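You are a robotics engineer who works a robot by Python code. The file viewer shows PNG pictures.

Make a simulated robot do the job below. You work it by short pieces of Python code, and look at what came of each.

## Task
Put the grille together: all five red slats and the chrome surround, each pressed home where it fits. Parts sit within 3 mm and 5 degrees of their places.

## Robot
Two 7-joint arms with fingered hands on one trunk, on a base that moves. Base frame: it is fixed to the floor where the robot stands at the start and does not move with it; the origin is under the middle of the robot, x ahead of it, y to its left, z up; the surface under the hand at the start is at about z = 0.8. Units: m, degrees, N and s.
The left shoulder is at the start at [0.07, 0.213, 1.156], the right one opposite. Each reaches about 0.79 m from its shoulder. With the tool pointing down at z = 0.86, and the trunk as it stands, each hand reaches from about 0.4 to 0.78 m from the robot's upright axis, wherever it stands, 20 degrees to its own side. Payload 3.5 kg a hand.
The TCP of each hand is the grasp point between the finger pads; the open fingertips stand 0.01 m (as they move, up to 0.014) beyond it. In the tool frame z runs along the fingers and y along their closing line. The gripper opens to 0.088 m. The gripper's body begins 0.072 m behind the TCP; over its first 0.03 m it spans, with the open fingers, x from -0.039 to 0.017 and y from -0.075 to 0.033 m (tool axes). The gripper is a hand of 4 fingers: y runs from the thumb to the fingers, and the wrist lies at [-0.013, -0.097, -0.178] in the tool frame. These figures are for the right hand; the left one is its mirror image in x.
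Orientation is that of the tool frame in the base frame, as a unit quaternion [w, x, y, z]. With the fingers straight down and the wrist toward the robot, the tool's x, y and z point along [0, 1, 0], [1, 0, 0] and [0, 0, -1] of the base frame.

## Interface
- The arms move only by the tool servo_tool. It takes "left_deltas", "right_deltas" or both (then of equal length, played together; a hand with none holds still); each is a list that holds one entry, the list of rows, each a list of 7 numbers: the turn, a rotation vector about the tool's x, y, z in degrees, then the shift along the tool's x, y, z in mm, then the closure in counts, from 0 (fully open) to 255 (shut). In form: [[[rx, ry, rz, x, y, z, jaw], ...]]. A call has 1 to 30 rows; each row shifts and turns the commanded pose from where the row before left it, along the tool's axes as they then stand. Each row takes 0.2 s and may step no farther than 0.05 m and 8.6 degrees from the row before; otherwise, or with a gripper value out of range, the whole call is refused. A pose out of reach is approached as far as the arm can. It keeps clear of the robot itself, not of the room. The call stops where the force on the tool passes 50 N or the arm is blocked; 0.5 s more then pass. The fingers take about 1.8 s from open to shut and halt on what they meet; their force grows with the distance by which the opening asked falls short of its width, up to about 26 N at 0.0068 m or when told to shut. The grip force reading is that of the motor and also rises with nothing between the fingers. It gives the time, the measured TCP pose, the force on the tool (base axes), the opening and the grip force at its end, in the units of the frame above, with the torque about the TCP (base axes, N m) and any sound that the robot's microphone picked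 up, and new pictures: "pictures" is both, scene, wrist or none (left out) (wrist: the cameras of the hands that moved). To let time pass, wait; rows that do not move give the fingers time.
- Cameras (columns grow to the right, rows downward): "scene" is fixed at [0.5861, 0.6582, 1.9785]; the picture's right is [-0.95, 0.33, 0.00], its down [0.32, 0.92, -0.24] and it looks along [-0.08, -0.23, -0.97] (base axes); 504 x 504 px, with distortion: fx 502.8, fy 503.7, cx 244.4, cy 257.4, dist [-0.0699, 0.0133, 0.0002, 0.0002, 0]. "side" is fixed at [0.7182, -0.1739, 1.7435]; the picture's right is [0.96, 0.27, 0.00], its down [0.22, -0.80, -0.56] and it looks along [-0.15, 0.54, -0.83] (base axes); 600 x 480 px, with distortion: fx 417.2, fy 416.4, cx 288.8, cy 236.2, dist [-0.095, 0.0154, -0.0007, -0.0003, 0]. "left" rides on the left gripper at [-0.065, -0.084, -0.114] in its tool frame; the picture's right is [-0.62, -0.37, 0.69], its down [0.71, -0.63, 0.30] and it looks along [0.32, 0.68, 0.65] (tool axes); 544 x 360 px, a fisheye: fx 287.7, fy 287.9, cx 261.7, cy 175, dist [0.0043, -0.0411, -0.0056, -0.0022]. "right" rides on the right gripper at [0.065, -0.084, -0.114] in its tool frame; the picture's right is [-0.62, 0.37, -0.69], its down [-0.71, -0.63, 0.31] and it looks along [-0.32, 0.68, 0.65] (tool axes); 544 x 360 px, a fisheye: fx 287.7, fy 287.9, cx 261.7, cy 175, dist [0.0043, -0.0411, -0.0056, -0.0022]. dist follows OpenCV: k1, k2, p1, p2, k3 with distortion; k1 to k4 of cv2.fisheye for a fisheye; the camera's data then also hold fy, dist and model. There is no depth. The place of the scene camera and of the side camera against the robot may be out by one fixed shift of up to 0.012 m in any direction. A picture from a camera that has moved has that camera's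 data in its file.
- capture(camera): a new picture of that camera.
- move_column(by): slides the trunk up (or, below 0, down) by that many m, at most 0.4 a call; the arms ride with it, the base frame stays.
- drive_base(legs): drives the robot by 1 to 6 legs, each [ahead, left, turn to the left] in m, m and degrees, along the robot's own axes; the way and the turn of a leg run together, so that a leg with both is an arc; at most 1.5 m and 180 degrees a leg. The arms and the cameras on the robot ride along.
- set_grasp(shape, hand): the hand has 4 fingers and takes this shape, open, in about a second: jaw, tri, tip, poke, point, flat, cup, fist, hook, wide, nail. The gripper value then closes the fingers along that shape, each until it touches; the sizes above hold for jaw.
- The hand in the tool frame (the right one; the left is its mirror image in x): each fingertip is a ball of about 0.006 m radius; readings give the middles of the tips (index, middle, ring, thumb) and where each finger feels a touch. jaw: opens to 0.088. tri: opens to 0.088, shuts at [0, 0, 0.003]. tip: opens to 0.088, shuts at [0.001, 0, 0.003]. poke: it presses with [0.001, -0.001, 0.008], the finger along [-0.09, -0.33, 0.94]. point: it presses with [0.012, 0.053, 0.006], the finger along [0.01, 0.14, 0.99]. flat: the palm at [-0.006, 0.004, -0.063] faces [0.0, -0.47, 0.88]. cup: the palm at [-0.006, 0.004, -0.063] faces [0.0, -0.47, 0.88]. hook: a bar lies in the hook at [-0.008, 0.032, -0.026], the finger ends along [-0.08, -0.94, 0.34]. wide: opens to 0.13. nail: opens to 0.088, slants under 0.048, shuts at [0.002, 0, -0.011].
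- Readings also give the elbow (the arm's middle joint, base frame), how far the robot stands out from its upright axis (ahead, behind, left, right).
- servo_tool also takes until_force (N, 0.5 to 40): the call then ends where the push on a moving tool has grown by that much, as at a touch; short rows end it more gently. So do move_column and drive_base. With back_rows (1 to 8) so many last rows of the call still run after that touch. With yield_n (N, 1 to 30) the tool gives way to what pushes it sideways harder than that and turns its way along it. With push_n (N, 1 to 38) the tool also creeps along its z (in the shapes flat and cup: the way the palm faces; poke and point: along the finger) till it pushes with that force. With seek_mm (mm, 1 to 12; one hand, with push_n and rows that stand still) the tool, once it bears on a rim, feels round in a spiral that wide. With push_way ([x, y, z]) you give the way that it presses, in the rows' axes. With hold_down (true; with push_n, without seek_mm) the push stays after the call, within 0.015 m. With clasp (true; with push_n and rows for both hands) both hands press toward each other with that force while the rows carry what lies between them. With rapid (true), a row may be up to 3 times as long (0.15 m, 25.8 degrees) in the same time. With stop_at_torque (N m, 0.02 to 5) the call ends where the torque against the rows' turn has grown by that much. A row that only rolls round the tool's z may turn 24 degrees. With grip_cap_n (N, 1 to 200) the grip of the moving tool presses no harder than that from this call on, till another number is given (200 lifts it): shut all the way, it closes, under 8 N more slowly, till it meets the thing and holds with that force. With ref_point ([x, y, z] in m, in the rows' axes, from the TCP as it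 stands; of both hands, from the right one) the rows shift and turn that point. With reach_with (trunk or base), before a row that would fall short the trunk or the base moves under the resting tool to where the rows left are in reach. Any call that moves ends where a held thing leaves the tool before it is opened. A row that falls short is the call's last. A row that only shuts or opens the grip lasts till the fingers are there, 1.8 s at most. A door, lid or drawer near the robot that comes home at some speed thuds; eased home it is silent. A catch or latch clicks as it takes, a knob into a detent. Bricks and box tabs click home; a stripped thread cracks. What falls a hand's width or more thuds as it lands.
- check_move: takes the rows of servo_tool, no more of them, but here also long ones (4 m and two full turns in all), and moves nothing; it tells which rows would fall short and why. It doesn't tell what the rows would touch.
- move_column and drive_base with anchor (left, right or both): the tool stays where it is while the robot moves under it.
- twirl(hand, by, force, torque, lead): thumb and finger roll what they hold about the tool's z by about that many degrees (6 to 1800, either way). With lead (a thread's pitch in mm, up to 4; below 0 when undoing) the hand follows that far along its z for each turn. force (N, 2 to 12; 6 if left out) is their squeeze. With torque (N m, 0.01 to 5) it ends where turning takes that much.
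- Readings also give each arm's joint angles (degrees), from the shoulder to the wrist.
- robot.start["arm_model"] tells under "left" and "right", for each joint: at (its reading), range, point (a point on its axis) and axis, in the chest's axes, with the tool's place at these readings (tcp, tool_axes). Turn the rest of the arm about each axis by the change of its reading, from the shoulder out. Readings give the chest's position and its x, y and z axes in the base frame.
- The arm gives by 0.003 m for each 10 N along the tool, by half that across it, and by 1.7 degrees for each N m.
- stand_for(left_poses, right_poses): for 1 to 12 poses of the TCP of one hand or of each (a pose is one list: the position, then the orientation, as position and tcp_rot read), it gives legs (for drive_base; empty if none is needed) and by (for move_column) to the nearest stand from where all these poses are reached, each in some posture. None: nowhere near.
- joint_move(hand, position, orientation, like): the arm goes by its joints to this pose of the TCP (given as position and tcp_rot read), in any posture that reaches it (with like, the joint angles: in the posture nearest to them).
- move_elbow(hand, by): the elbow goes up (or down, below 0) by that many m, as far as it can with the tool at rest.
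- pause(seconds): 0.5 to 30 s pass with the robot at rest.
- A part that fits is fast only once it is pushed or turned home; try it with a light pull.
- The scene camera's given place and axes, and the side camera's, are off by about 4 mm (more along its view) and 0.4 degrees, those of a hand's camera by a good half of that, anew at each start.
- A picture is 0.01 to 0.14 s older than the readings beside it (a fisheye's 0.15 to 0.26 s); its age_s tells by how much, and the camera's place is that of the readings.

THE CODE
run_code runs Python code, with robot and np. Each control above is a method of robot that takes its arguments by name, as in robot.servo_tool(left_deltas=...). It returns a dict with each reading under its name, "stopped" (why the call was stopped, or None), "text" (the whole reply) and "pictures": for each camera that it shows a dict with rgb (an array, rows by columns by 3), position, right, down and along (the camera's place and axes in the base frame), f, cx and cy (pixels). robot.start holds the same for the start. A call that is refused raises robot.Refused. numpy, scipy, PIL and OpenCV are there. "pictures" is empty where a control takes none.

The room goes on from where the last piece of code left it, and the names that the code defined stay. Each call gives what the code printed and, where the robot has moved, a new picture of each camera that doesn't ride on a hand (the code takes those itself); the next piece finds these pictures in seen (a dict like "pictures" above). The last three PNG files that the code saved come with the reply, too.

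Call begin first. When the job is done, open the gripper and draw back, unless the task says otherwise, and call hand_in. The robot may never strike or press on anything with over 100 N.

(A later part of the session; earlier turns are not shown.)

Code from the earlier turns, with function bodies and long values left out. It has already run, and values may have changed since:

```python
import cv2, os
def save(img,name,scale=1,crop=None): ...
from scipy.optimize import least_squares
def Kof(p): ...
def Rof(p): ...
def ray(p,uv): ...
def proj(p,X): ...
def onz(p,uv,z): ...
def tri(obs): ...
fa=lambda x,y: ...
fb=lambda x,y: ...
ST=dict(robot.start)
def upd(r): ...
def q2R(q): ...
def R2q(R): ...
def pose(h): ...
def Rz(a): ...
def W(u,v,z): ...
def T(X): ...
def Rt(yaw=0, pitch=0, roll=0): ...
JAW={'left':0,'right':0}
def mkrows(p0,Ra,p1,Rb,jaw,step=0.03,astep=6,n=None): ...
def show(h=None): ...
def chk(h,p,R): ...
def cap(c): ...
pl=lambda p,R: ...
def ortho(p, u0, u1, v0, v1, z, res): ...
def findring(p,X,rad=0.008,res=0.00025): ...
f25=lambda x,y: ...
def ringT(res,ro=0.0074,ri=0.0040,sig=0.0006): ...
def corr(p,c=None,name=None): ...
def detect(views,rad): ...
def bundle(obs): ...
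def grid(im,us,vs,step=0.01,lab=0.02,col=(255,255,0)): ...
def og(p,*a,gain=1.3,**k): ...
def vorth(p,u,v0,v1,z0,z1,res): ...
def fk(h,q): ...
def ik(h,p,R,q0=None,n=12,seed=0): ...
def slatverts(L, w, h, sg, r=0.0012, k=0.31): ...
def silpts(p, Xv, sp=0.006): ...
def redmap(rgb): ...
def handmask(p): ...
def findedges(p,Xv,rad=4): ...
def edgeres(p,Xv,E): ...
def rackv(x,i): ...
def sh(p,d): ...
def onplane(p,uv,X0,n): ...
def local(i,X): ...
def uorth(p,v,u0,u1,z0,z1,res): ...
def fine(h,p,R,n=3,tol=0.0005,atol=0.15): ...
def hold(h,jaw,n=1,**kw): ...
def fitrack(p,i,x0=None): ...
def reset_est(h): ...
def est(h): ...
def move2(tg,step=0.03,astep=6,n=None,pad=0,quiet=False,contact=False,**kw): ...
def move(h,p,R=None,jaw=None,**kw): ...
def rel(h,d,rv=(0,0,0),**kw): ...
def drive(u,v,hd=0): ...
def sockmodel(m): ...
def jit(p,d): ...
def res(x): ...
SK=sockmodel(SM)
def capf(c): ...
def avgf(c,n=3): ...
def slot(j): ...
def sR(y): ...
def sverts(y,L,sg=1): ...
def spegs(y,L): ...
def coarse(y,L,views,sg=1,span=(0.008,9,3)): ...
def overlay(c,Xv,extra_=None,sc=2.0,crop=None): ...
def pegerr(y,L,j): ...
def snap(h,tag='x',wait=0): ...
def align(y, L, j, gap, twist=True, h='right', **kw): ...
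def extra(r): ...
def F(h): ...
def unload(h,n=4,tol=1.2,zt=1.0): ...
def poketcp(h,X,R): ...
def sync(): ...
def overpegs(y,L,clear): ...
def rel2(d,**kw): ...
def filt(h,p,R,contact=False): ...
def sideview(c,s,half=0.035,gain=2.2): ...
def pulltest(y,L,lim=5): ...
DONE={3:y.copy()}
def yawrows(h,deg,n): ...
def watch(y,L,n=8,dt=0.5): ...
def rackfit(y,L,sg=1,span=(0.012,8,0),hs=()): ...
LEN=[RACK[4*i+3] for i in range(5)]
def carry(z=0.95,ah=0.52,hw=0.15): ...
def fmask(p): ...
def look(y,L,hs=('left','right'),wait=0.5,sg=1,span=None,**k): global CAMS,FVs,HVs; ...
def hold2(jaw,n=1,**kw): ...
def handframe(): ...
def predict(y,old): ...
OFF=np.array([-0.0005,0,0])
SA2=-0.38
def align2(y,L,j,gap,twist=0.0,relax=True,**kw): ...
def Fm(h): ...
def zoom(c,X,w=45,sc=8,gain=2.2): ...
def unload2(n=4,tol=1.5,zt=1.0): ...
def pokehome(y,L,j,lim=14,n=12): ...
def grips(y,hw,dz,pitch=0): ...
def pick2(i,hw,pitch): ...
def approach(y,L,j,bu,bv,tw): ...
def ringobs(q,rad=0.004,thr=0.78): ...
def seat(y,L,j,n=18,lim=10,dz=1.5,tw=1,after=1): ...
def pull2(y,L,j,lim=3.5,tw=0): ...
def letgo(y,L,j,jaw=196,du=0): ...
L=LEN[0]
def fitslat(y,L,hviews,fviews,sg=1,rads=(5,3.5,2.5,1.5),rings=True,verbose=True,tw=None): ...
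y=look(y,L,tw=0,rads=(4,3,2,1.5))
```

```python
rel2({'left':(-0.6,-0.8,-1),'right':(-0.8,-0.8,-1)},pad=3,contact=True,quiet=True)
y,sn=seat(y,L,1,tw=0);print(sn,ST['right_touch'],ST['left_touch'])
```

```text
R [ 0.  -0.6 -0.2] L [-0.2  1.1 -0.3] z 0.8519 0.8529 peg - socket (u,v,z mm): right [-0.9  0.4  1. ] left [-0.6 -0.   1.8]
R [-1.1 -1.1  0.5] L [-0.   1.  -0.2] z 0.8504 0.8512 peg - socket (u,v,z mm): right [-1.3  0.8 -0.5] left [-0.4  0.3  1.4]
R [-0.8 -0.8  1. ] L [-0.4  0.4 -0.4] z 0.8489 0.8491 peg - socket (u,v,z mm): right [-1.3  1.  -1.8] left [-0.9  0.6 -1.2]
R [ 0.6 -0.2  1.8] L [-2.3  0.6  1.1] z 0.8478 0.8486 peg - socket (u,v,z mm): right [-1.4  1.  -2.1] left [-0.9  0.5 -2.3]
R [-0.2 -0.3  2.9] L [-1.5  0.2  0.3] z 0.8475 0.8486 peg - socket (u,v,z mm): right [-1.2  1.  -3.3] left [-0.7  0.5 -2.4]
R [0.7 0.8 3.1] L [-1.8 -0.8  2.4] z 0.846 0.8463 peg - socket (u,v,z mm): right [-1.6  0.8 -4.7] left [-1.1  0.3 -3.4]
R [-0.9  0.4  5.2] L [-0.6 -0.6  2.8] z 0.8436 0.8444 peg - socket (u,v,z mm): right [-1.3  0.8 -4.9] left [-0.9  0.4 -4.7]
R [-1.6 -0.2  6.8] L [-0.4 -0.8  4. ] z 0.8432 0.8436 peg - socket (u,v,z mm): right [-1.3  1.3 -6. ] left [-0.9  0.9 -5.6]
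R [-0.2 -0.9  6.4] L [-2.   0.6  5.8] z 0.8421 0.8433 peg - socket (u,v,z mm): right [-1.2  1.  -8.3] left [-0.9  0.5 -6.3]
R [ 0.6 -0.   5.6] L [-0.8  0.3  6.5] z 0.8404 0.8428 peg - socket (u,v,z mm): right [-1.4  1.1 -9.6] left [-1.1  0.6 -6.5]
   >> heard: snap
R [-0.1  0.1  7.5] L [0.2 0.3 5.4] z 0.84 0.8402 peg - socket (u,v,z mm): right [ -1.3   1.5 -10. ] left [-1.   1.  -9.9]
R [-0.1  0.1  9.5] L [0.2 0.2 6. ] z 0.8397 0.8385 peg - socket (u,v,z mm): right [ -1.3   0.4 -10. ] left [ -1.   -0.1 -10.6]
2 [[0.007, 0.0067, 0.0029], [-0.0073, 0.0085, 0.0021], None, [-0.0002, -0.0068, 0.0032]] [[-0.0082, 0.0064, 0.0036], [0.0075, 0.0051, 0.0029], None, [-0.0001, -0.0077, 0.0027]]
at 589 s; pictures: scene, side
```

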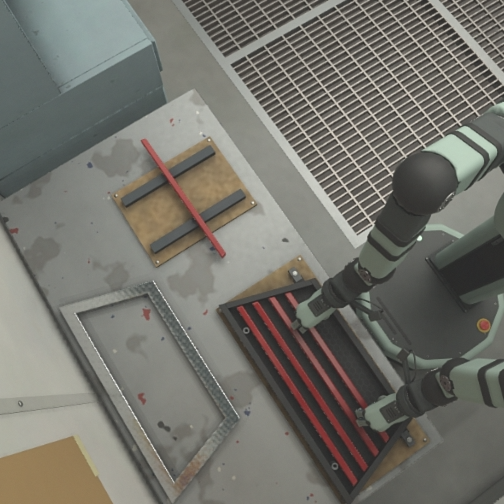

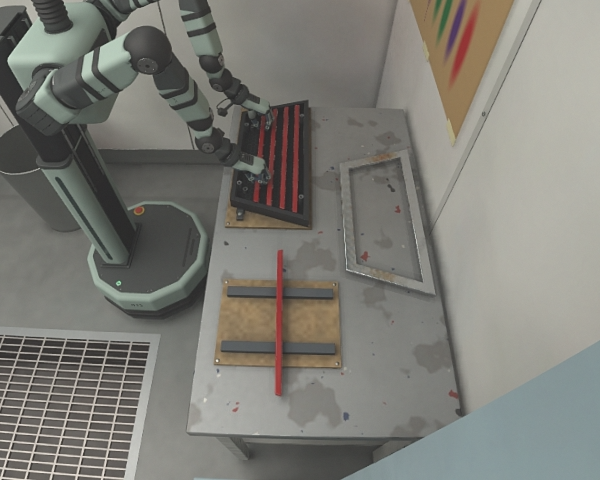

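```python
y=pull2(y,L,1,lim=3);y=letgo(y,L,1,jaw=202,du=-1);DONE[1]=y.copy()
carry(z=0.94,ah=0.54,hw=0.13);hold2(178,n=1)
drive(0.08,0.07)
L=LEN[3];y=pick2(3,0.102,0)
```

```text
left uvz [0.5467 0.6876 0.8398] yaw,roll,pitch [-1.39 -0.32  6.41] F [-0.2 -1.3  0. ] M [ 0.02  0.04 -0.02] w 0.008 gf 14.0
right uvz [0.5441 0.4574 0.8402] yaw,roll,pitch [-0.87  0.34  5.43] F [-0.4  2.  -0.2] M [ 0.04 -0.02  0.  ] w 0.0089 gf 14.2
PULL R [-0.2  0.6 -4.4] L [ 0.3  2.6 -5.9] peg - socket (u,v,z mm): right [ -1.2   0.5 -10. ] left [ -0.9   0.  -10.5]
left uvz [0.5475 0.6905 0.8398] yaw,roll,pitch [-1.31 -0.21  6.17] F [2.7 0.4 1.9] M [-0.01  0.   -0.05] w 0.008 gf 13.9
right uvz [0.5445 0.4579 0.8402] yaw,roll,pitch [-0.86  0.5   5.45] F [ 0.4  1.7 -0.5] M [ 0.01 -0.   -0.01] w 0.0079 gf 14.0
left uvz [0.5464 0.6888 0.8409] yaw,roll,pitch [-1.31 -0.21  6.17] F [-0.9 -0.3  0.9] M [ 0.03 -0.05  0.01] w 0.0164 gf 0.0
right uvz [0.5448 0.4579 0.8407] yaw,roll,pitch [-0.87  0.41  5.52] F [-2.   1.1  1.8] M [-0.02 -0.06  0.01] w 0.0181 gf 0.0
slat [0.5461 0.571  0.8445] yaw,tilt,twist [-0.39 -0.19  0.65] | n [79, 85, 87, 86] rings [1, 1] res [0.06, 0.03, 0.16, 0.05] jit [[-0.2, -0.1, 1.2], [-0.5, 0.9, -0.4]]
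peg - socket (u,v,z mm): right [-1.4  1.  -9.1] left [ -0.9   0.5 -10.1]
left uvz [0.5638 0.7329 0.9394] yaw,roll,pitch [-0.33  0.07  0.09] F [0.1 0.2 0.6] M [-0.   -0.02  0.  ] w 0.0256 gf 0.0
right uvz [0.5632 0.4727 0.9372] yaw,roll,pitch [0.08 0.07 0.09] F [0.  0.5 0.2] M [-0.   -0.01  0.  ] w 0.023 gf 0.1
base [0.0778 0.0741] -0.20000000000000107
left uvz [0.6191 0.2062 0.9383] yaw,roll,pitch [-0.01  0.07  0.09] F [-0.   0.2 -0.3] M [-0.02  0.03  0.03] w 0.0257 gf 0.0
right uvz [ 0.6216 -0.0536  0.9378] yaw,roll,pitch [0.24 0.16 0.02] F [-0.2 -0.   0.9] M [ 0.02 -0.03 -0.02] w 0.023 gf 0.0
slat [0.6195 0.0444 0.8404] yaw,tilt,twist [ 1.02 -0.3   0.  ] | n [36, 37, 44, 52] rings [0, 0] res [0.08, 0.07, 0.17, 0.09] jit [[-1.5, 1.3, 0.5], [-1.0, -0.6, -0.2]]
right uvz [ 0.6224 -0.0558  0.8359] yaw,roll,pitch [ 1.3   0.09 -0.07] F [ 0.3  0.1 -0.5] M [-0.01 -0.01  0.  ] w 0.023 gf 0.0
left uvz [0.6179 0.1457 0.8352] yaw,roll,pitch [ 0.97  0.09 -0.07] F [-0.4  0.5  0.2] M [-0.03 -0.03 -0.03] w 0.0257 gf 0.1
left uvz [0.6179 0.1457 0.8352] yaw,roll,pitch [ 1.07  0.09 -0.07] F [-0.6  0.2  0.1] M [ 0.01 -0.03  0.  ] w 0.0107 gf 14.1
right uvz [ 0.6226 -0.0553  0.836 ] yaw,roll,pitch [ 1.3   0.25 -0.05] F [-0.6 -0.   0.4] M [-0.   -0.02 -0.06] w 0.0067 gf 13.9
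left uvz [0.6176 0.1471 0.9059] yaw,roll,pitch [ 0.97  0.09 -0.07] F [-1.  -0.4  0.2] M [ 0.01  0.01 -0.01] w 0.0107 gf 13.9
right uvz [ 0.6195 -0.057   0.9052] yaw,roll,pitch [1.3  0.16 0.02] F [-0.5  1.  -0.3] M [ 0.01  0.04 -0.03] w 0.0067 gf 14.0
slat [0.6185 0.0443 0.9114] yaw,tilt,twist [ 0.16 -0.07  3.45] | n [32, 37, 38, 42] rings [0, 0] res [0.03, 0.06, 0.08, 0.08] jit [[-0.5, 0.2, -0.3], [-0.8, -0.3, -0.1]]
at 623 s; pictures: scene, side, a.png
```

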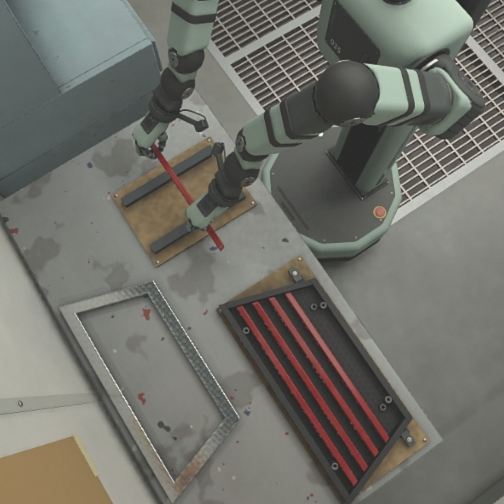

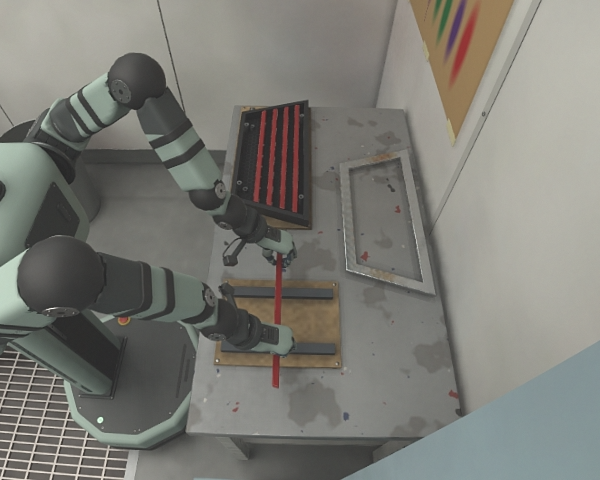

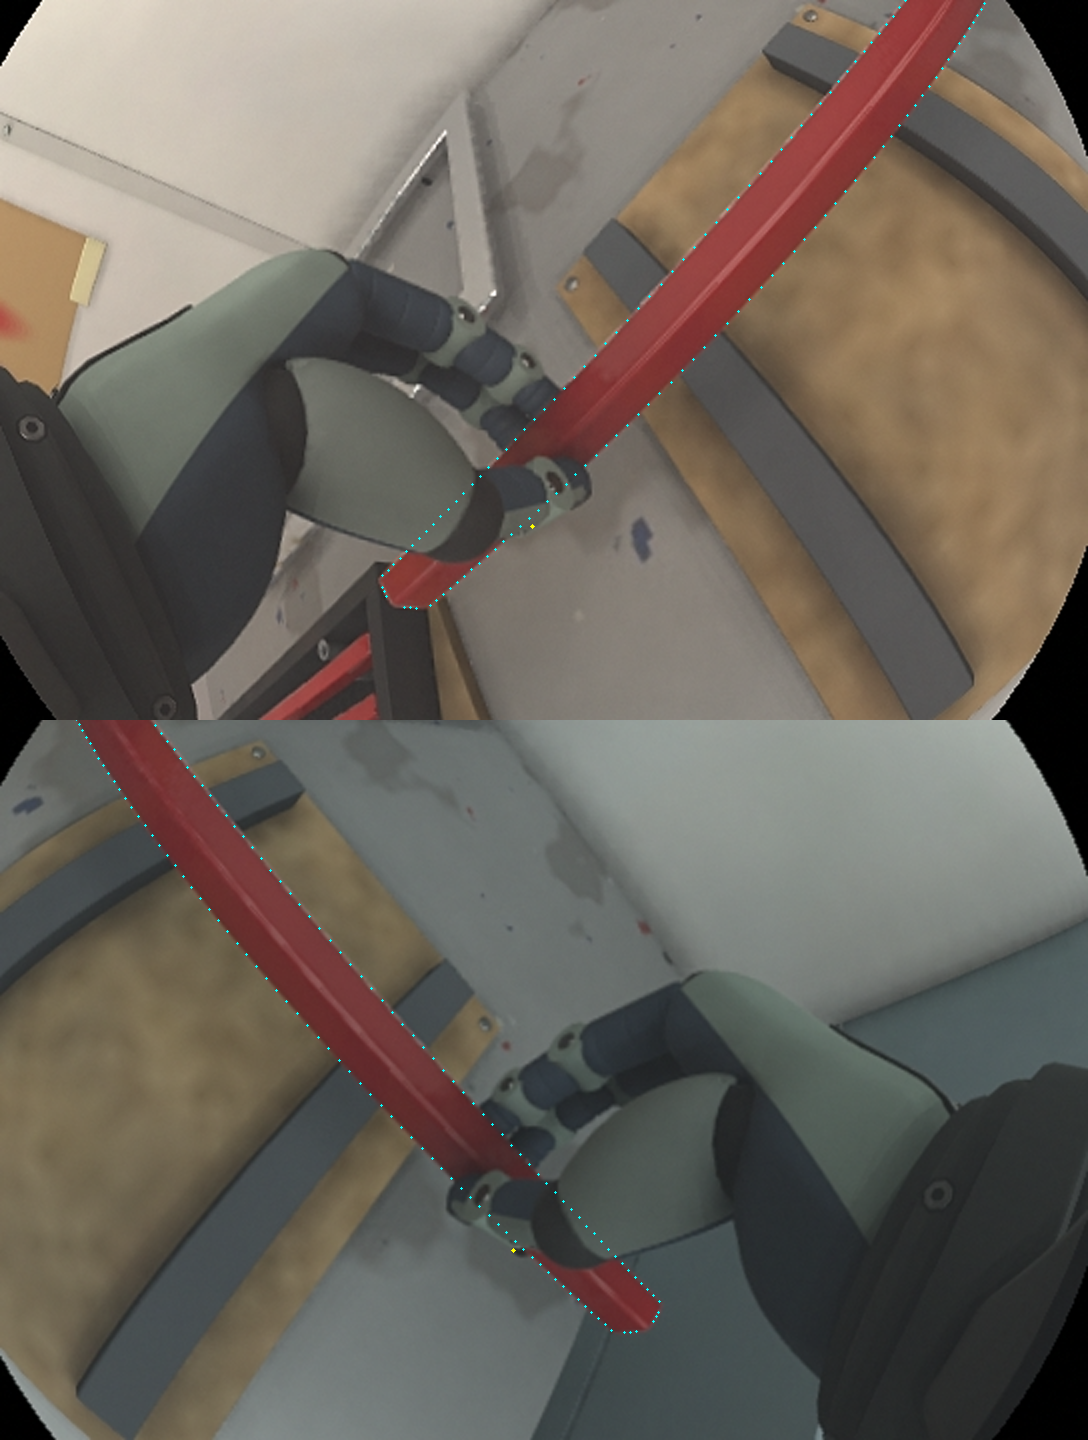

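```python
y=approach(y,L,0,-0.01,0.598,2.0)
```

```text
base [-0.0044  0.5892] -0.6000000000000014
left uvz [0.5342 0.6584 0.9069] yaw,roll,pitch [ 0.65  0.27 -0.21] F [ 0.1  0.2 -0.3] M [0.02 0.   0.02] w 0.01 gf 14.2
right uvz [0.5346 0.4542 0.9065] yaw,roll,pitch [ 0.81 -0.32 -0.04] F [-0.8 -0.5  0.2] M [ 0.01 -0.01 -0.07] w 0.0055 gf 13.9
slat [0.5342 0.5562 0.9104] yaw,tilt,twist [-0.16 -0.04  2.  ] | n [59, 60, 77, 22] rings [1, 1] res [0.08, 0.1, 0.27, 0.06] jit [[0.0, 0.3, -0.9], [-0.1, -0.2, -0.9]]
peg - socket (u,v,z mm): right [ 22.5 -13.5  56.4] left [ 21.9 -14.9  56.2]
slat [0.5112 0.5702 0.8754] yaw,tilt,twist [-0.17 -0.4   2.  ] | n [33, 33, 78, 42] rings [0, 0] res [0.04, 0.04, 0.25, 0.07] jit [[-0.3, 0.1, -0.4], [0.2, -0.2, -0.1]]
peg - socket (u,v,z mm): right [-0.5  0.3 22.2] left [-1.1 -1.1 20.3]
slat [0.5126 0.5706 0.8609] yaw,tilt,twist [-0.62  0.23  2.  ] | n [35, 26, 80, 45] rings [0, 0] res [0.05, 0.08, 0.22, 0.08] jit [[-0.1, 1.2, 0.7], [0.4, -0.2, 0.0]]
peg - socket (u,v,z mm): right [-0.2  1.1  6.2] left [ 1.4 -0.3  7.3]
left uvz [0.5119 0.6736 0.854 ] yaw,roll,pitch [0.49 0.48 0.06] F [-0.7 -0.1  0.7] M [ 0.05  0.01 -0.07] w 0.0101 gf 14.6
right uvz [0.5106 0.4698 0.8536] yaw,roll,pitch [0.4 0.3 0.2] F [-0.5  0.5  0.1] M [-0.02  0.03 -0.01] w 0.0058 gf 14.1
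slat [0.5118 0.57   0.859 ] yaw,tilt,twist [-0.61 -0.23  2.  ] | n [31, 36, 80, 43] rings [0, 0] res [0.04, 0.17, 0.2, 0.07] jit [[0.3, 0.1, -0.1], [0.2, -0.6, 0.3]]
peg - socket (u,v,z mm): right [-0.9  0.3  5.4] left [ 0.6 -1.1  4.4]
at 634 s; pictures: scene, side, b.png, a.png
```

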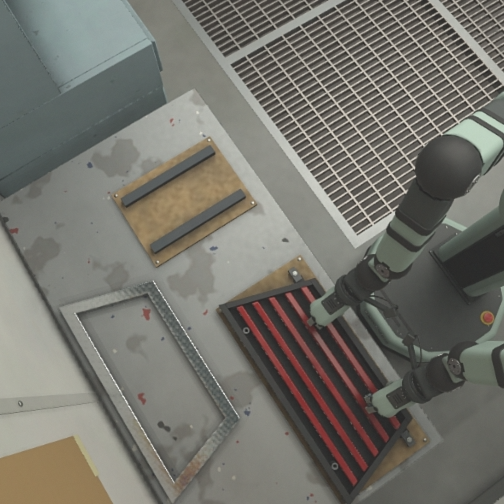

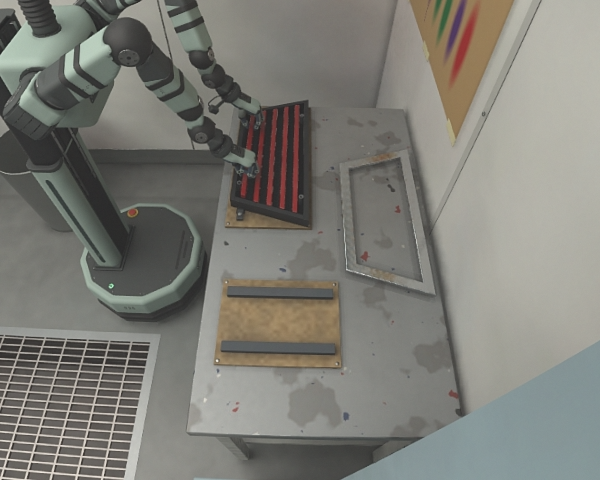

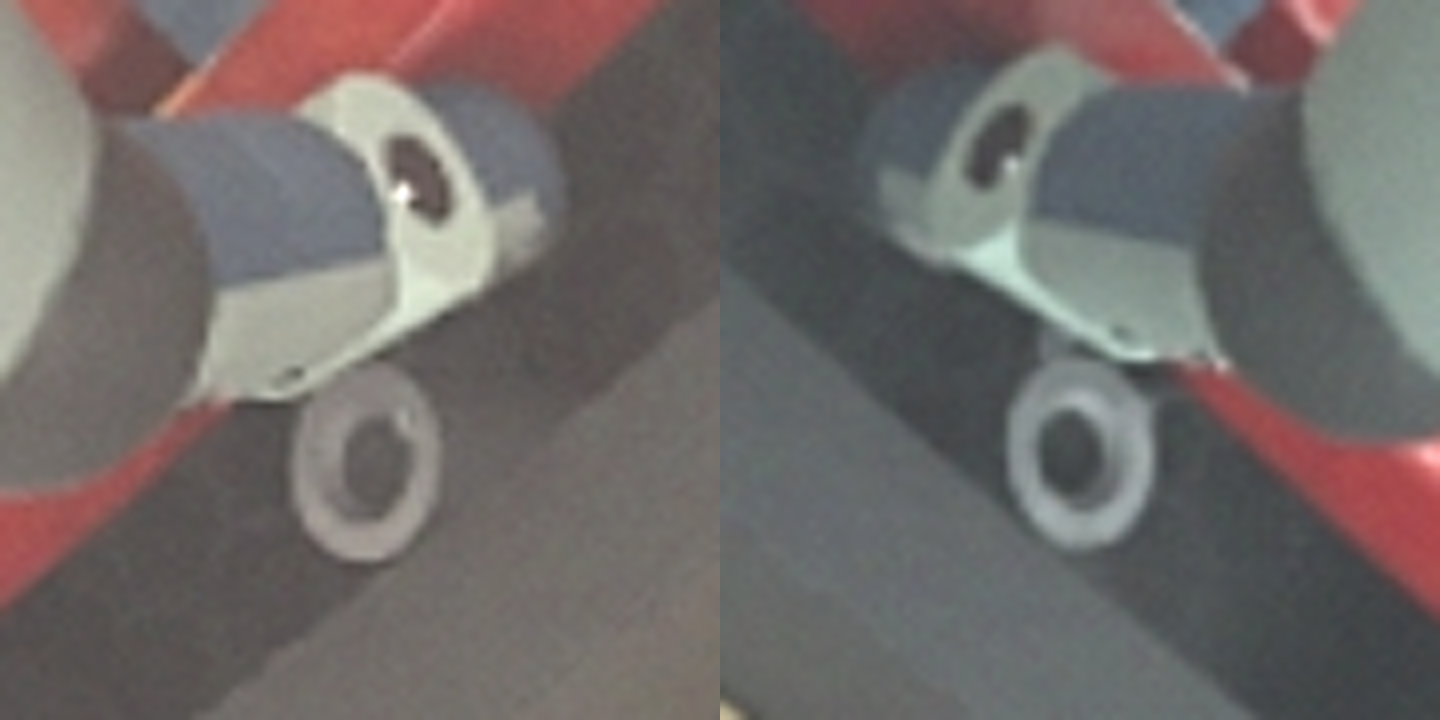

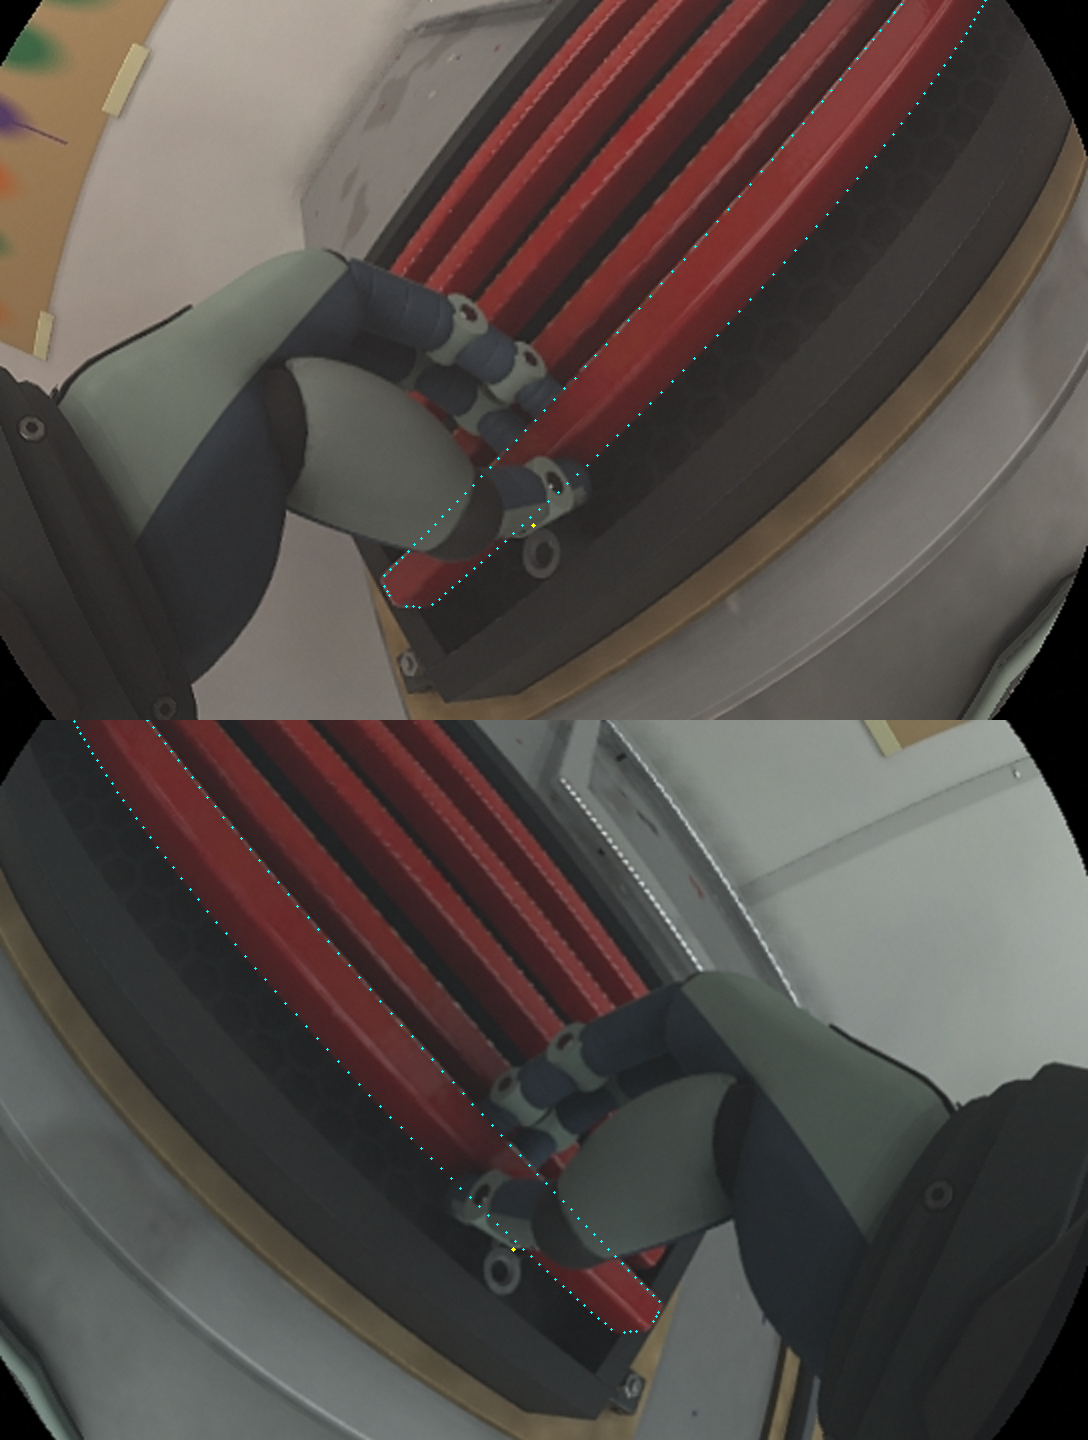

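```python
rel2({'left':(-1.0,0.5,-1),'right':(0,0.5,-1.5)},rv=None,pad=3,contact=True,quiet=True) if False else rel2({'left':(-1.0,0.5,-1),'right':(0,0.5,-1.5)},pad=3,contact=True,quiet=True)
y,sn=seat(y,L,0,tw=2);print(sn,ST['right_touch'],ST['left_touch'])
```

```text
R [ 0.1 -0.9 -0.1] L [ 0.   1.  -0.3] z 0.8509 0.8507 peg - socket (u,v,z mm): right [-0.   0.8  1.7] left [-2.4 -0.6  1.9]
R [-0.1 -0.8 -0.4] L [-0.1  0.8 -0.5] z 0.8486 0.8499 peg - socket (u,v,z mm): right [-0.5  0.   1.6] left [-2.3 -1.3  1.2]
R [-0.9 -1.   0.6] L [0.5 0.9 0.5] z 0.8483 0.8493 peg - socket (u,v,z mm): right [-0.7  0.6 -0.3] left [-2.3 -0.8  0. ]
R [0.  0.3 1.7] L [ 2.2 -0.4  1.2] z 0.8473 0.8476 peg - socket (u,v,z mm): right [-1.3  0.9 -1.8] left [-1.1 -0.4 -1.8]
R [0.3 1.  2.2] L [ 1.6 -1.2  2.2] z 0.8439 0.8452 peg - socket (u,v,z mm): right [-1.1  1.  -2.1] left [-0.9 -0.4 -1.9]
R [-0.3  0.2  3. ] L [ 3.  -0.1  2.9] z 0.8444 0.8437 peg - socket (u,v,z mm): right [-1.5  1.  -3.7] left [-1.2 -0.4 -4.1]
R [-0.1 -0.2  4.5] L [1.9 0.4 4.1] z 0.8424 0.8444 peg - socket (u,v,z mm): right [-1.1  1.2 -3.7] left [-0.9 -0.2 -3.7]
R [-0.7 -0.1  6.3] L [1.5 0.5 4.9] z 0.8428 0.8431 peg - socket (u,v,z mm): right [-0.9  0.8 -3.8] left [-0.9 -0.5 -4. ]
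R [-0.9 -0.2  7.5] L [1.1 0.5 7.1] z 0.8424 0.8421 peg - socket (u,v,z mm): right [-1.2  0.8 -4.2] left [-1.1 -0.6 -5.3]
R [-0.9  0.4  8.2] L [1.2 0.1 6.9] z 0.8402 0.8399 peg - socket (u,v,z mm): right [-1.7  1.1 -7.7] left [-1.5 -0.3 -7.8]
R [0.1 0.7 9. ] L [-1.2  0.3  8. ] z 0.8397 0.8394 peg - socket (u,v,z mm): right [-1.5  1.1 -6.5] left [-1.5 -0.3 -7.6]
R [-1.1 -0.5 10.6] L [-1.5  0.3  9.4] z 0.8395 0.8395 peg - socket (u,v,z mm): right [-1.8  0.6 -7.9] left [-1.5 -0.8 -8.4]
   >> heard: snap
R [-1.5 -0.9 10.6] L [-1.9  1.5 10.9] z 0.8392 0.839 peg - socket (u,v,z mm): right [-1.9  0.6 -8.4] left [-1.7 -0.8 -9.3]
1 [[0.0069, 0.0056, 0.0041], [-0.0072, 0.0055, 0.0037], None, [-0.0005, -0.009, 0.0028]] [[-0.0072, 0.0063, 0.0029], [0.0079, 0.0063, 0.0034], None, [0.0007, -0.0082, 0.002]]
at 646 s; pictures: scene, side
```

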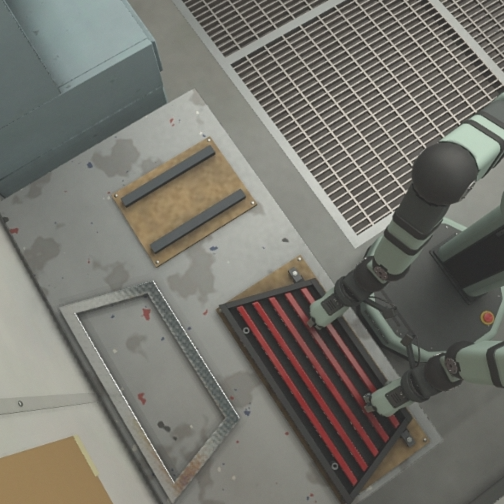

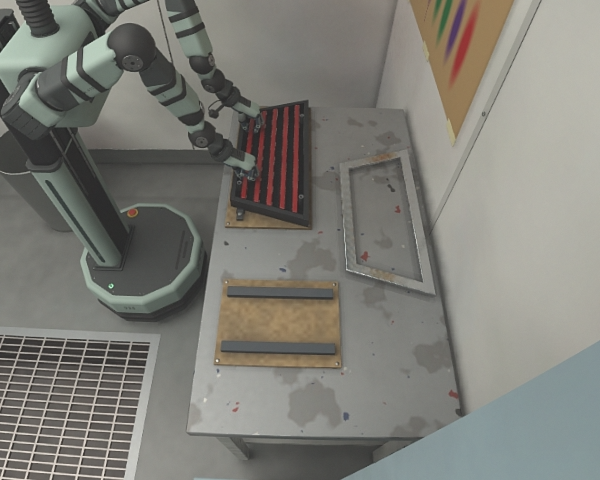

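```python
y=pull2(y,L,0,lim=3,tw=1);y[2]=0.844;y=letgo(y,L,0,jaw=203,du=0);DONE[0]=y.copy()
move2({'right':(W(0.53,0.36,0.93),Rt(0,5)),'left':(W(0.53,0.78,0.93),Rt(0,5))},quiet=True)
LS={0:LEN[3],1:LEN[0],2:LEN[4],3:LEN[1],4:LEN[2]}
for j in range(5):
    y=np.r_[T(slot(j))[:2]+OFF[:2],0.8437,SA2,0,0]
    y=look(y,LS[j],rads=(3,2,1.5),tw=0.5,wait=0.5 if j==0 else 0);pegerr(y,LS[j],j)
save(np.vstack([cv2.resize(c['rgb'],None,fx=2,fy=2,interpolation=cv2.INTER_CUBIC) for c in CAMS[:2]]),'a.png')
save(og(CAMS[2],0.45,0.72,0.30,0.84,0.8437,0.0004),'b.png')
```

```text
left uvz [0.5108 0.6726 0.8395] yaw,roll,pitch [0.49 0.46 0.22] F [-0.2 -1.4  2.1] M [ 0.01 -0.08  0.06] w 0.0091 gf 14.2
right uvz [0.5113 0.4696 0.8397] yaw,roll,pitch [ 0.56 -0.02  0.16] F [1.2 1.4 1.3] M [-0.01 -0.08 -0.03] w 0.0053 gf 13.4
PULL R [ 0.5  1.3 -6. ] L [ 0.5 -0.4 -5.5] peg - socket (u,v,z mm): right [-1.2  0.5 -7.6] left [-1.2 -0.9 -9.3]
left uvz [0.5118 0.6738 0.8399] yaw,roll,pitch [0.65 0.39 0.13] F [-0.8 -0.2 -0.6] M [ 0.01 -0.03  0.06] w 0.0096 gf 13.3
right uvz [0.5099 0.4701 0.8404] yaw,roll,pitch [ 0.56 -0.09  0.07] F [ 1.8 -2.  -0.2] M [-0.   -0.09 -0.1 ] w 0.005 gf 13.7
left uvz [0.5104 0.6729 0.8406] yaw,roll,pitch [0.49 0.39 0.13] F [-3.8 -0.3  0.3] M [ 0.03 -0.06  0.03] w 0.0187 gf 0.0
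right uvz [0.508  0.4705 0.8394] yaw,roll,pitch [ 0.81 -0.09  0.07] F [-2.9 -0.7  1.6] M [-0.01 -0.05 -0.04] w 0.0173 gf 7.3
   >> stopped in row 4 (right hand): the held thing left the tool; the commanded pose is now the measured one
STOPPED stopped in row 4 (right hand): the held thing left the tool; the commanded pose is now the measured one
slat [0.5104 0.5707 0.8454] yaw,tilt,twist [-0.37 -0.35  1.61] | n [40, 46, 75, 71] rings [1, 1] res [0.07, 0.07, 0.06, 0.08] jit [[-0.6, -1.1, -0.2], [-1.1, 0.0, 0.3]]
peg - socket (u,v,z mm): right [-1.5  0.9 -8. ] left [-1.2 -0.5 -9.6]
slat [0.5102 0.5701 0.8458] yaw,tilt,twist [-0.35 -0.35  0.5 ] | n [31, 28, 131, 78] rings [2, 2] res [0.05, 0.05, 0.06, 0.1] jit [[0.3, 0.1, -0.6], [0.4, -0.5, -0.1]]
peg - socket (u,v,z mm): right [-1.2  0.2 -7.5] left [-0.9 -1.2 -9.2]
slat [0.5472 0.5703 0.8442] yaw,tilt,twist [-0.35 -0.19  0.5 ] | n [64, 35, 139, 104] rings [2, 2] res [0.18, 0.06, 0.19, 0.1] jit [[0.3, 0.1, -1.3], [0.5, -0.5, 0.1]]
peg - socket (u,v,z mm): right [-0.1  0.3 -9.5] left [  0.1  -0.2 -10.4]
slat [0.5826 0.5703 0.8438] yaw,tilt,twist [-0.36 -0.09  0.5 ] | n [61, 41, 145, 143] rings [2, 2] res [0.06, 0.07, 0.07, 0.09] jit [[0.3, 0.3, -0.8], [0.4, -0.6, 0.1]]
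peg - socket (u,v,z mm): right [ -0.7   0.8 -10.1] left [ -0.4  -0.3 -10.6]
slat [0.6193 0.5699 0.8436] yaw,tilt,twist [-0.38 -0.1   0.5 ] | n [81, 42, 153, 149] rings [2, 2] res [0.08, 0.04, 0.06, 0.12] jit [[0.3, 0.3, -0.9], [0.4, -0.6, 0.1]]
peg - socket (u,v,z mm): right [ -0.    0.2 -10.2] left [  0.5  -0.2 -10.8]
slat [0.6543 0.5707 0.8435] yaw,tilt,twist [-0.39 -0.09  0.5 ] | n [68, 42, 161, 157] rings [2, 2] res [0.05, 0.04, 0.03, 0.2] jit [[0.3, 0.3, -0.7], [0.4, -0.7, 0.3]]
peg - socket (u,v,z mm): right [ -0.9   1.7 -10.4] left [ -0.3   0.3 -11. ]
at 663 s; pictures: scene, side, a.png, b.png
```

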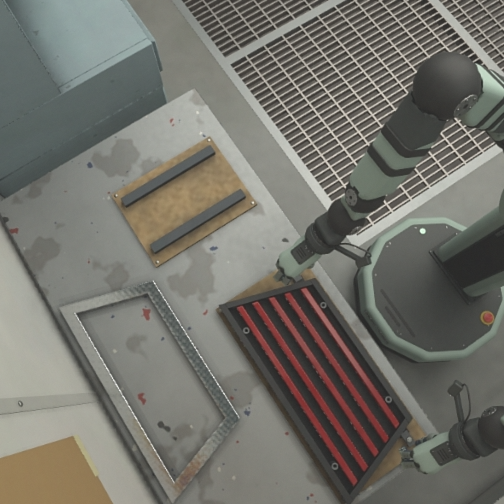

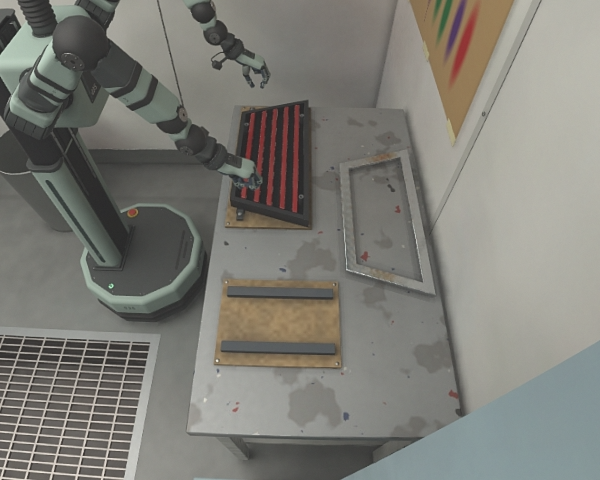

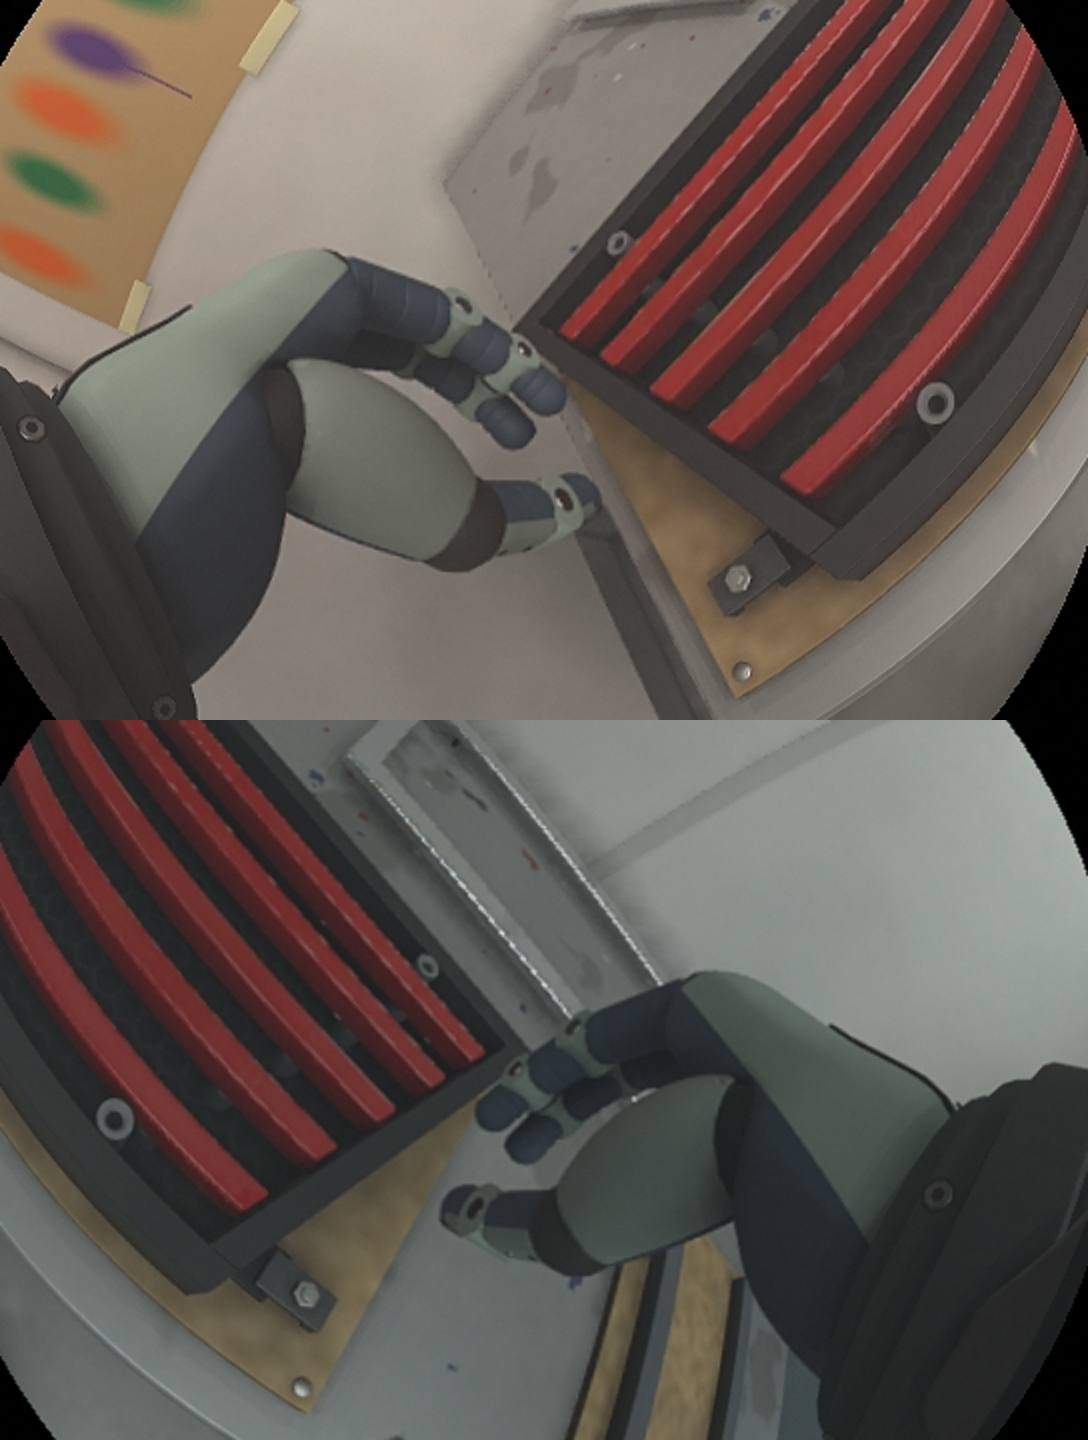

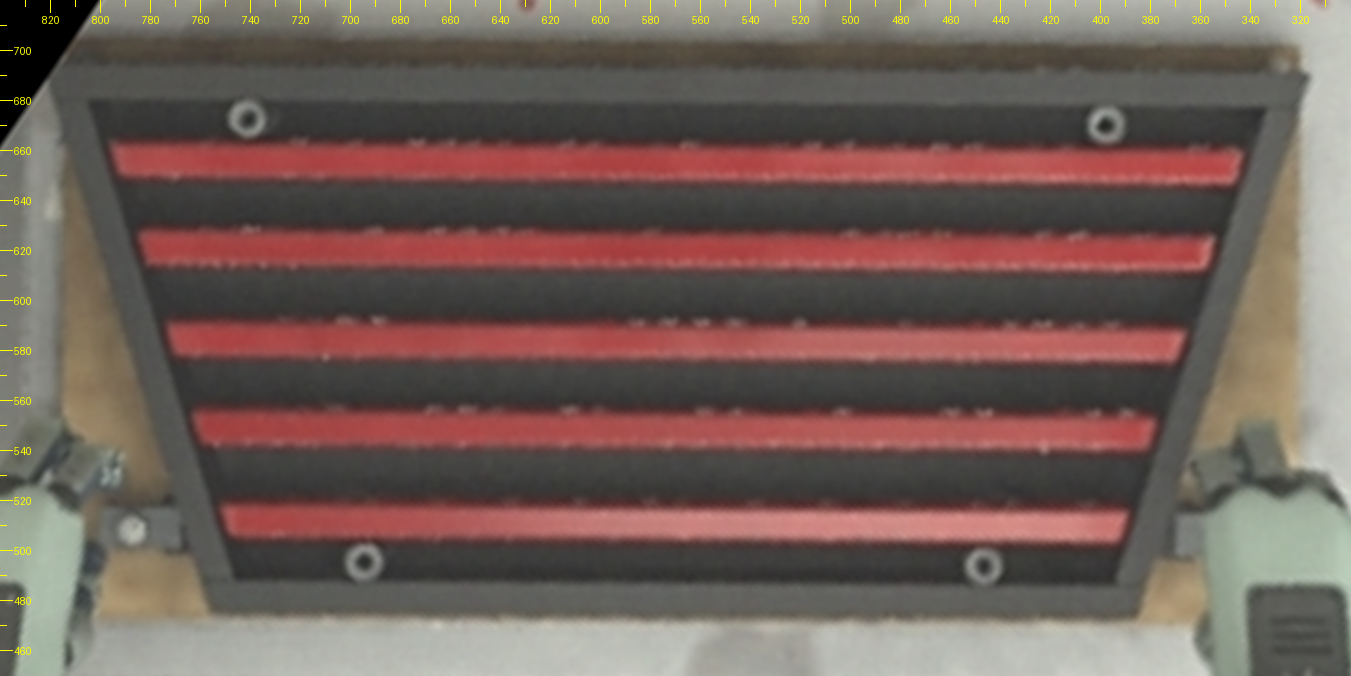

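```python
for h in('left','right'): upd(robot.set_grasp(shape='poke',hand=h));JAW[h]=0
upd(robot.pause(seconds=1))
y=np.r_[T(slot(0))[:2]+OFF[:2],0.8455,SA2,0,0];L=LS[0]
y=look(y,L,rads=(3,2,1.5),tw=0.5);sync()
y,sn=pokehome(y,L,0,lim=12);print(sn)
move2({'right':(W(0.53,0.36,0.93),Rt(0,5)),'left':(W(0.53,0.78,0.93),Rt(0,5))},quiet=True)
for j in range(2):
    y=np.r_[T(slot(j))[:2]+OFF[:2],0.8437,SA2,0,0]
    y=look(y,LS[j],rads=(3,2,1.5),tw=0.5,wait=0.5 if j==0 else 0);pegerr(y,LS[j],j)
```

```text
slat [0.5102 0.5702 0.8458] yaw,tilt,twist [-0.35 -0.37  0.5 ] | n [29, 29, 131, 79] rings [2, 2] res [0.03, 0.05, 0.07, 0.11] jit [[0.2, 0.1, -0.7], [0.1, -0.3, 0.1]]
R [0.1 0.2 0.3] L [-0.1 -0.5  0.2] tips [[0.5103, 0.4376, 0.8527], [0.5139, 0.7049, 0.8495]]
R [-0.1 -0.2 -0.4] L [0.2 0.  1. ] tips [[0.5108, 0.4391, 0.8514], [0.514, 0.7048, 0.8493]]
R [ 0.  -0.3  1.2] L [ 0.3 -0.2  3.2] tips [[0.5103, 0.4382, 0.849], [0.5128, 0.7042, 0.849]]
R [-0.2  0.7  3.4] L [ 0.7 -0.2  4.6] tips [[0.5118, 0.4388, 0.8493], [0.5139, 0.7045, 0.8487]]
R [ 0.1 -0.4  5.7] L [1.2 0.2 5.9] tips [[0.5124, 0.4392, 0.8495], [0.5146, 0.7035, 0.8474]]
R [ 1.6 -1.3  6.3] L [1.2 0.3 8.3] tips [[0.5096, 0.439, 0.8478], [0.5134, 0.7035, 0.8482]]
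R [ 0.3 -1.7 10.9] L [ 1.7  0.8 10.2] tips [[0.5107, 0.4392, 0.8483], [0.5147, 0.7051, 0.8478]]
R [-0.4 -1.7 14.7] L [ 1.   1.  11.8] tips [[0.5109, 0.4384, 0.8489], [0.5138, 0.7036, 0.8464]]
R [-0.5 -1.6 13.5] L [ 0.7  0.6 13.8] tips [[0.5085, 0.4396, 0.8479], [0.5136, 0.7034, 0.8463]]
slat [0.5105 0.5703 0.8439] yaw,tilt,twist [-0.33 -0.04  2.16] | n [31, 31, 131, 115] rings [1, 1] res [0.07, 0.05, 0.09, 0.08] jit [[0.3, -0.1, -0.7], [0.9, 1.7, -0.3]]
peg - socket (u,v,z mm): right [ -1.7   0.6 -10.1] left [ -1.5  -0.8 -10.3]
0
slat [0.5104 0.57   0.8447] yaw,tilt,twist [-0.34 -0.19  0.5 ] | n [29, 28, 131, 76] rings [2, 2] res [0.04, 0.04, 0.07, 0.1] jit [[0.3, -0.7, -0.2], [-1.7, -0.0, 0.2]]
peg - socket (u,v,z mm): right [-1.   0.3 -9. ] left [-0.8 -1.1 -9.9]
slat [0.5472 0.5703 0.8443] yaw,tilt,twist [-0.35 -0.18  0.5 ] | n [56, 36, 139, 103] rings [2, 2] res [0.18, 0.07, 0.19, 0.09] jit [[0.3, -0.7, -0.8], [-1.7, 0.0, 0.2]]
peg - socket (u,v,z mm): right [-0.1  0.3 -9.3] left [  0.2  -0.2 -10.2]
at 689 s; pictures: scene, side
```

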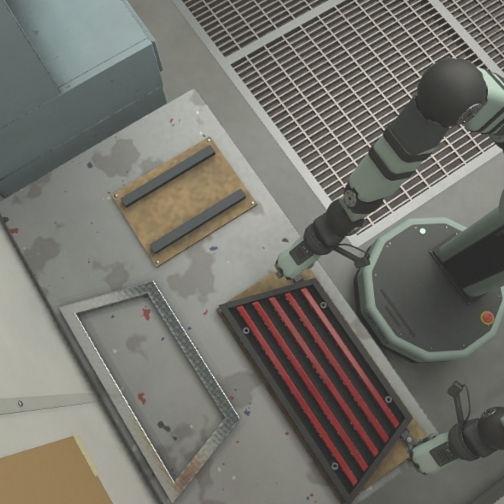

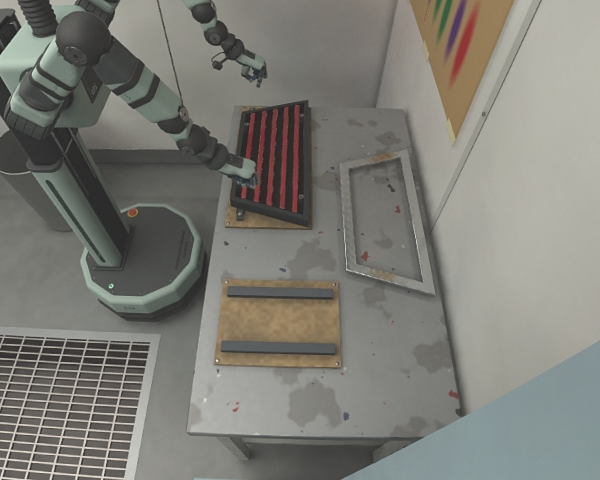

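```python
import io,contextlib
for j in (1,2,3):
    y=np.r_[T(slot(j))[:2]+OFF[:2],0.8425,SA2,0,0];L=LS[j]
    buf=io.StringIO()
    with contextlib.redirect_stdout(buf): y,sn=pokehome(y,L,j,lim=11)
    ls=buf.getvalue().strip().split('\n');print(j,*[l for l in ls[:-3] if not l.startswith('R')],*ls[-3:],sep='\n')
```

```text
1
R [-2.   0.5 13.9] L [ 0.2  0.  14.2] tips [[0.546, 0.4254, 0.8487], [0.5483, 0.7146, 0.8471]]
slat [0.547  0.5703 0.8439] yaw,tilt,twist [-0.34 -0.08  1.75] | n [32, 33, 139, 124] rings [2, 2] res [0.08, 0.06, 0.06, 0.09] jit [[-0.4, 0.0, -0.6], [-1.7, -0.1, -0.9]]
peg - socket (u,v,z mm): right [ -0.9   0.3 -10.1] left [ -0.7  -0.1 -10.5]
2
R [-0.4 -0.4 12.3] L [-4.   0.4 12.3] tips [[0.5836, 0.4147, 0.8479], [0.5825, 0.7242, 0.848]]
slat [0.5827 0.5701 0.8437] yaw,tilt,twist [-0.35 -0.07  1.25] | n [46, 35, 145, 120] rings [2, 2] res [0.15, 0.06, 0.05, 0.09] jit [[-0.2, 1.0, -0.5], [0.1, 0.7, -0.2]]
peg - socket (u,v,z mm): right [ -1.    0.7 -10.2] left [ -0.6  -0.4 -10.6]
3
R [-1.6  0.2 11.1] L [-1.8 -0.1 13.5] tips [[0.6166, 0.402, 0.8485], [0.6205, 0.7369, 0.8478]]
slat [0.6191 0.5696 0.8439] yaw,tilt,twist [-0.39 -0.1   0.3 ] | n [58, 37, 149, 125] rings [1, 1] res [0.08, 0.07, 0.06, 0.14] jit [[1.3, -0.9, -2.1], [0.4, 0.8, -1.7]]
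peg - socket (u,v,z mm): right [-0.2 -0.  -9.9] left [  0.4  -0.4 -10.5]
at 736 s; pictures: scene, side
```

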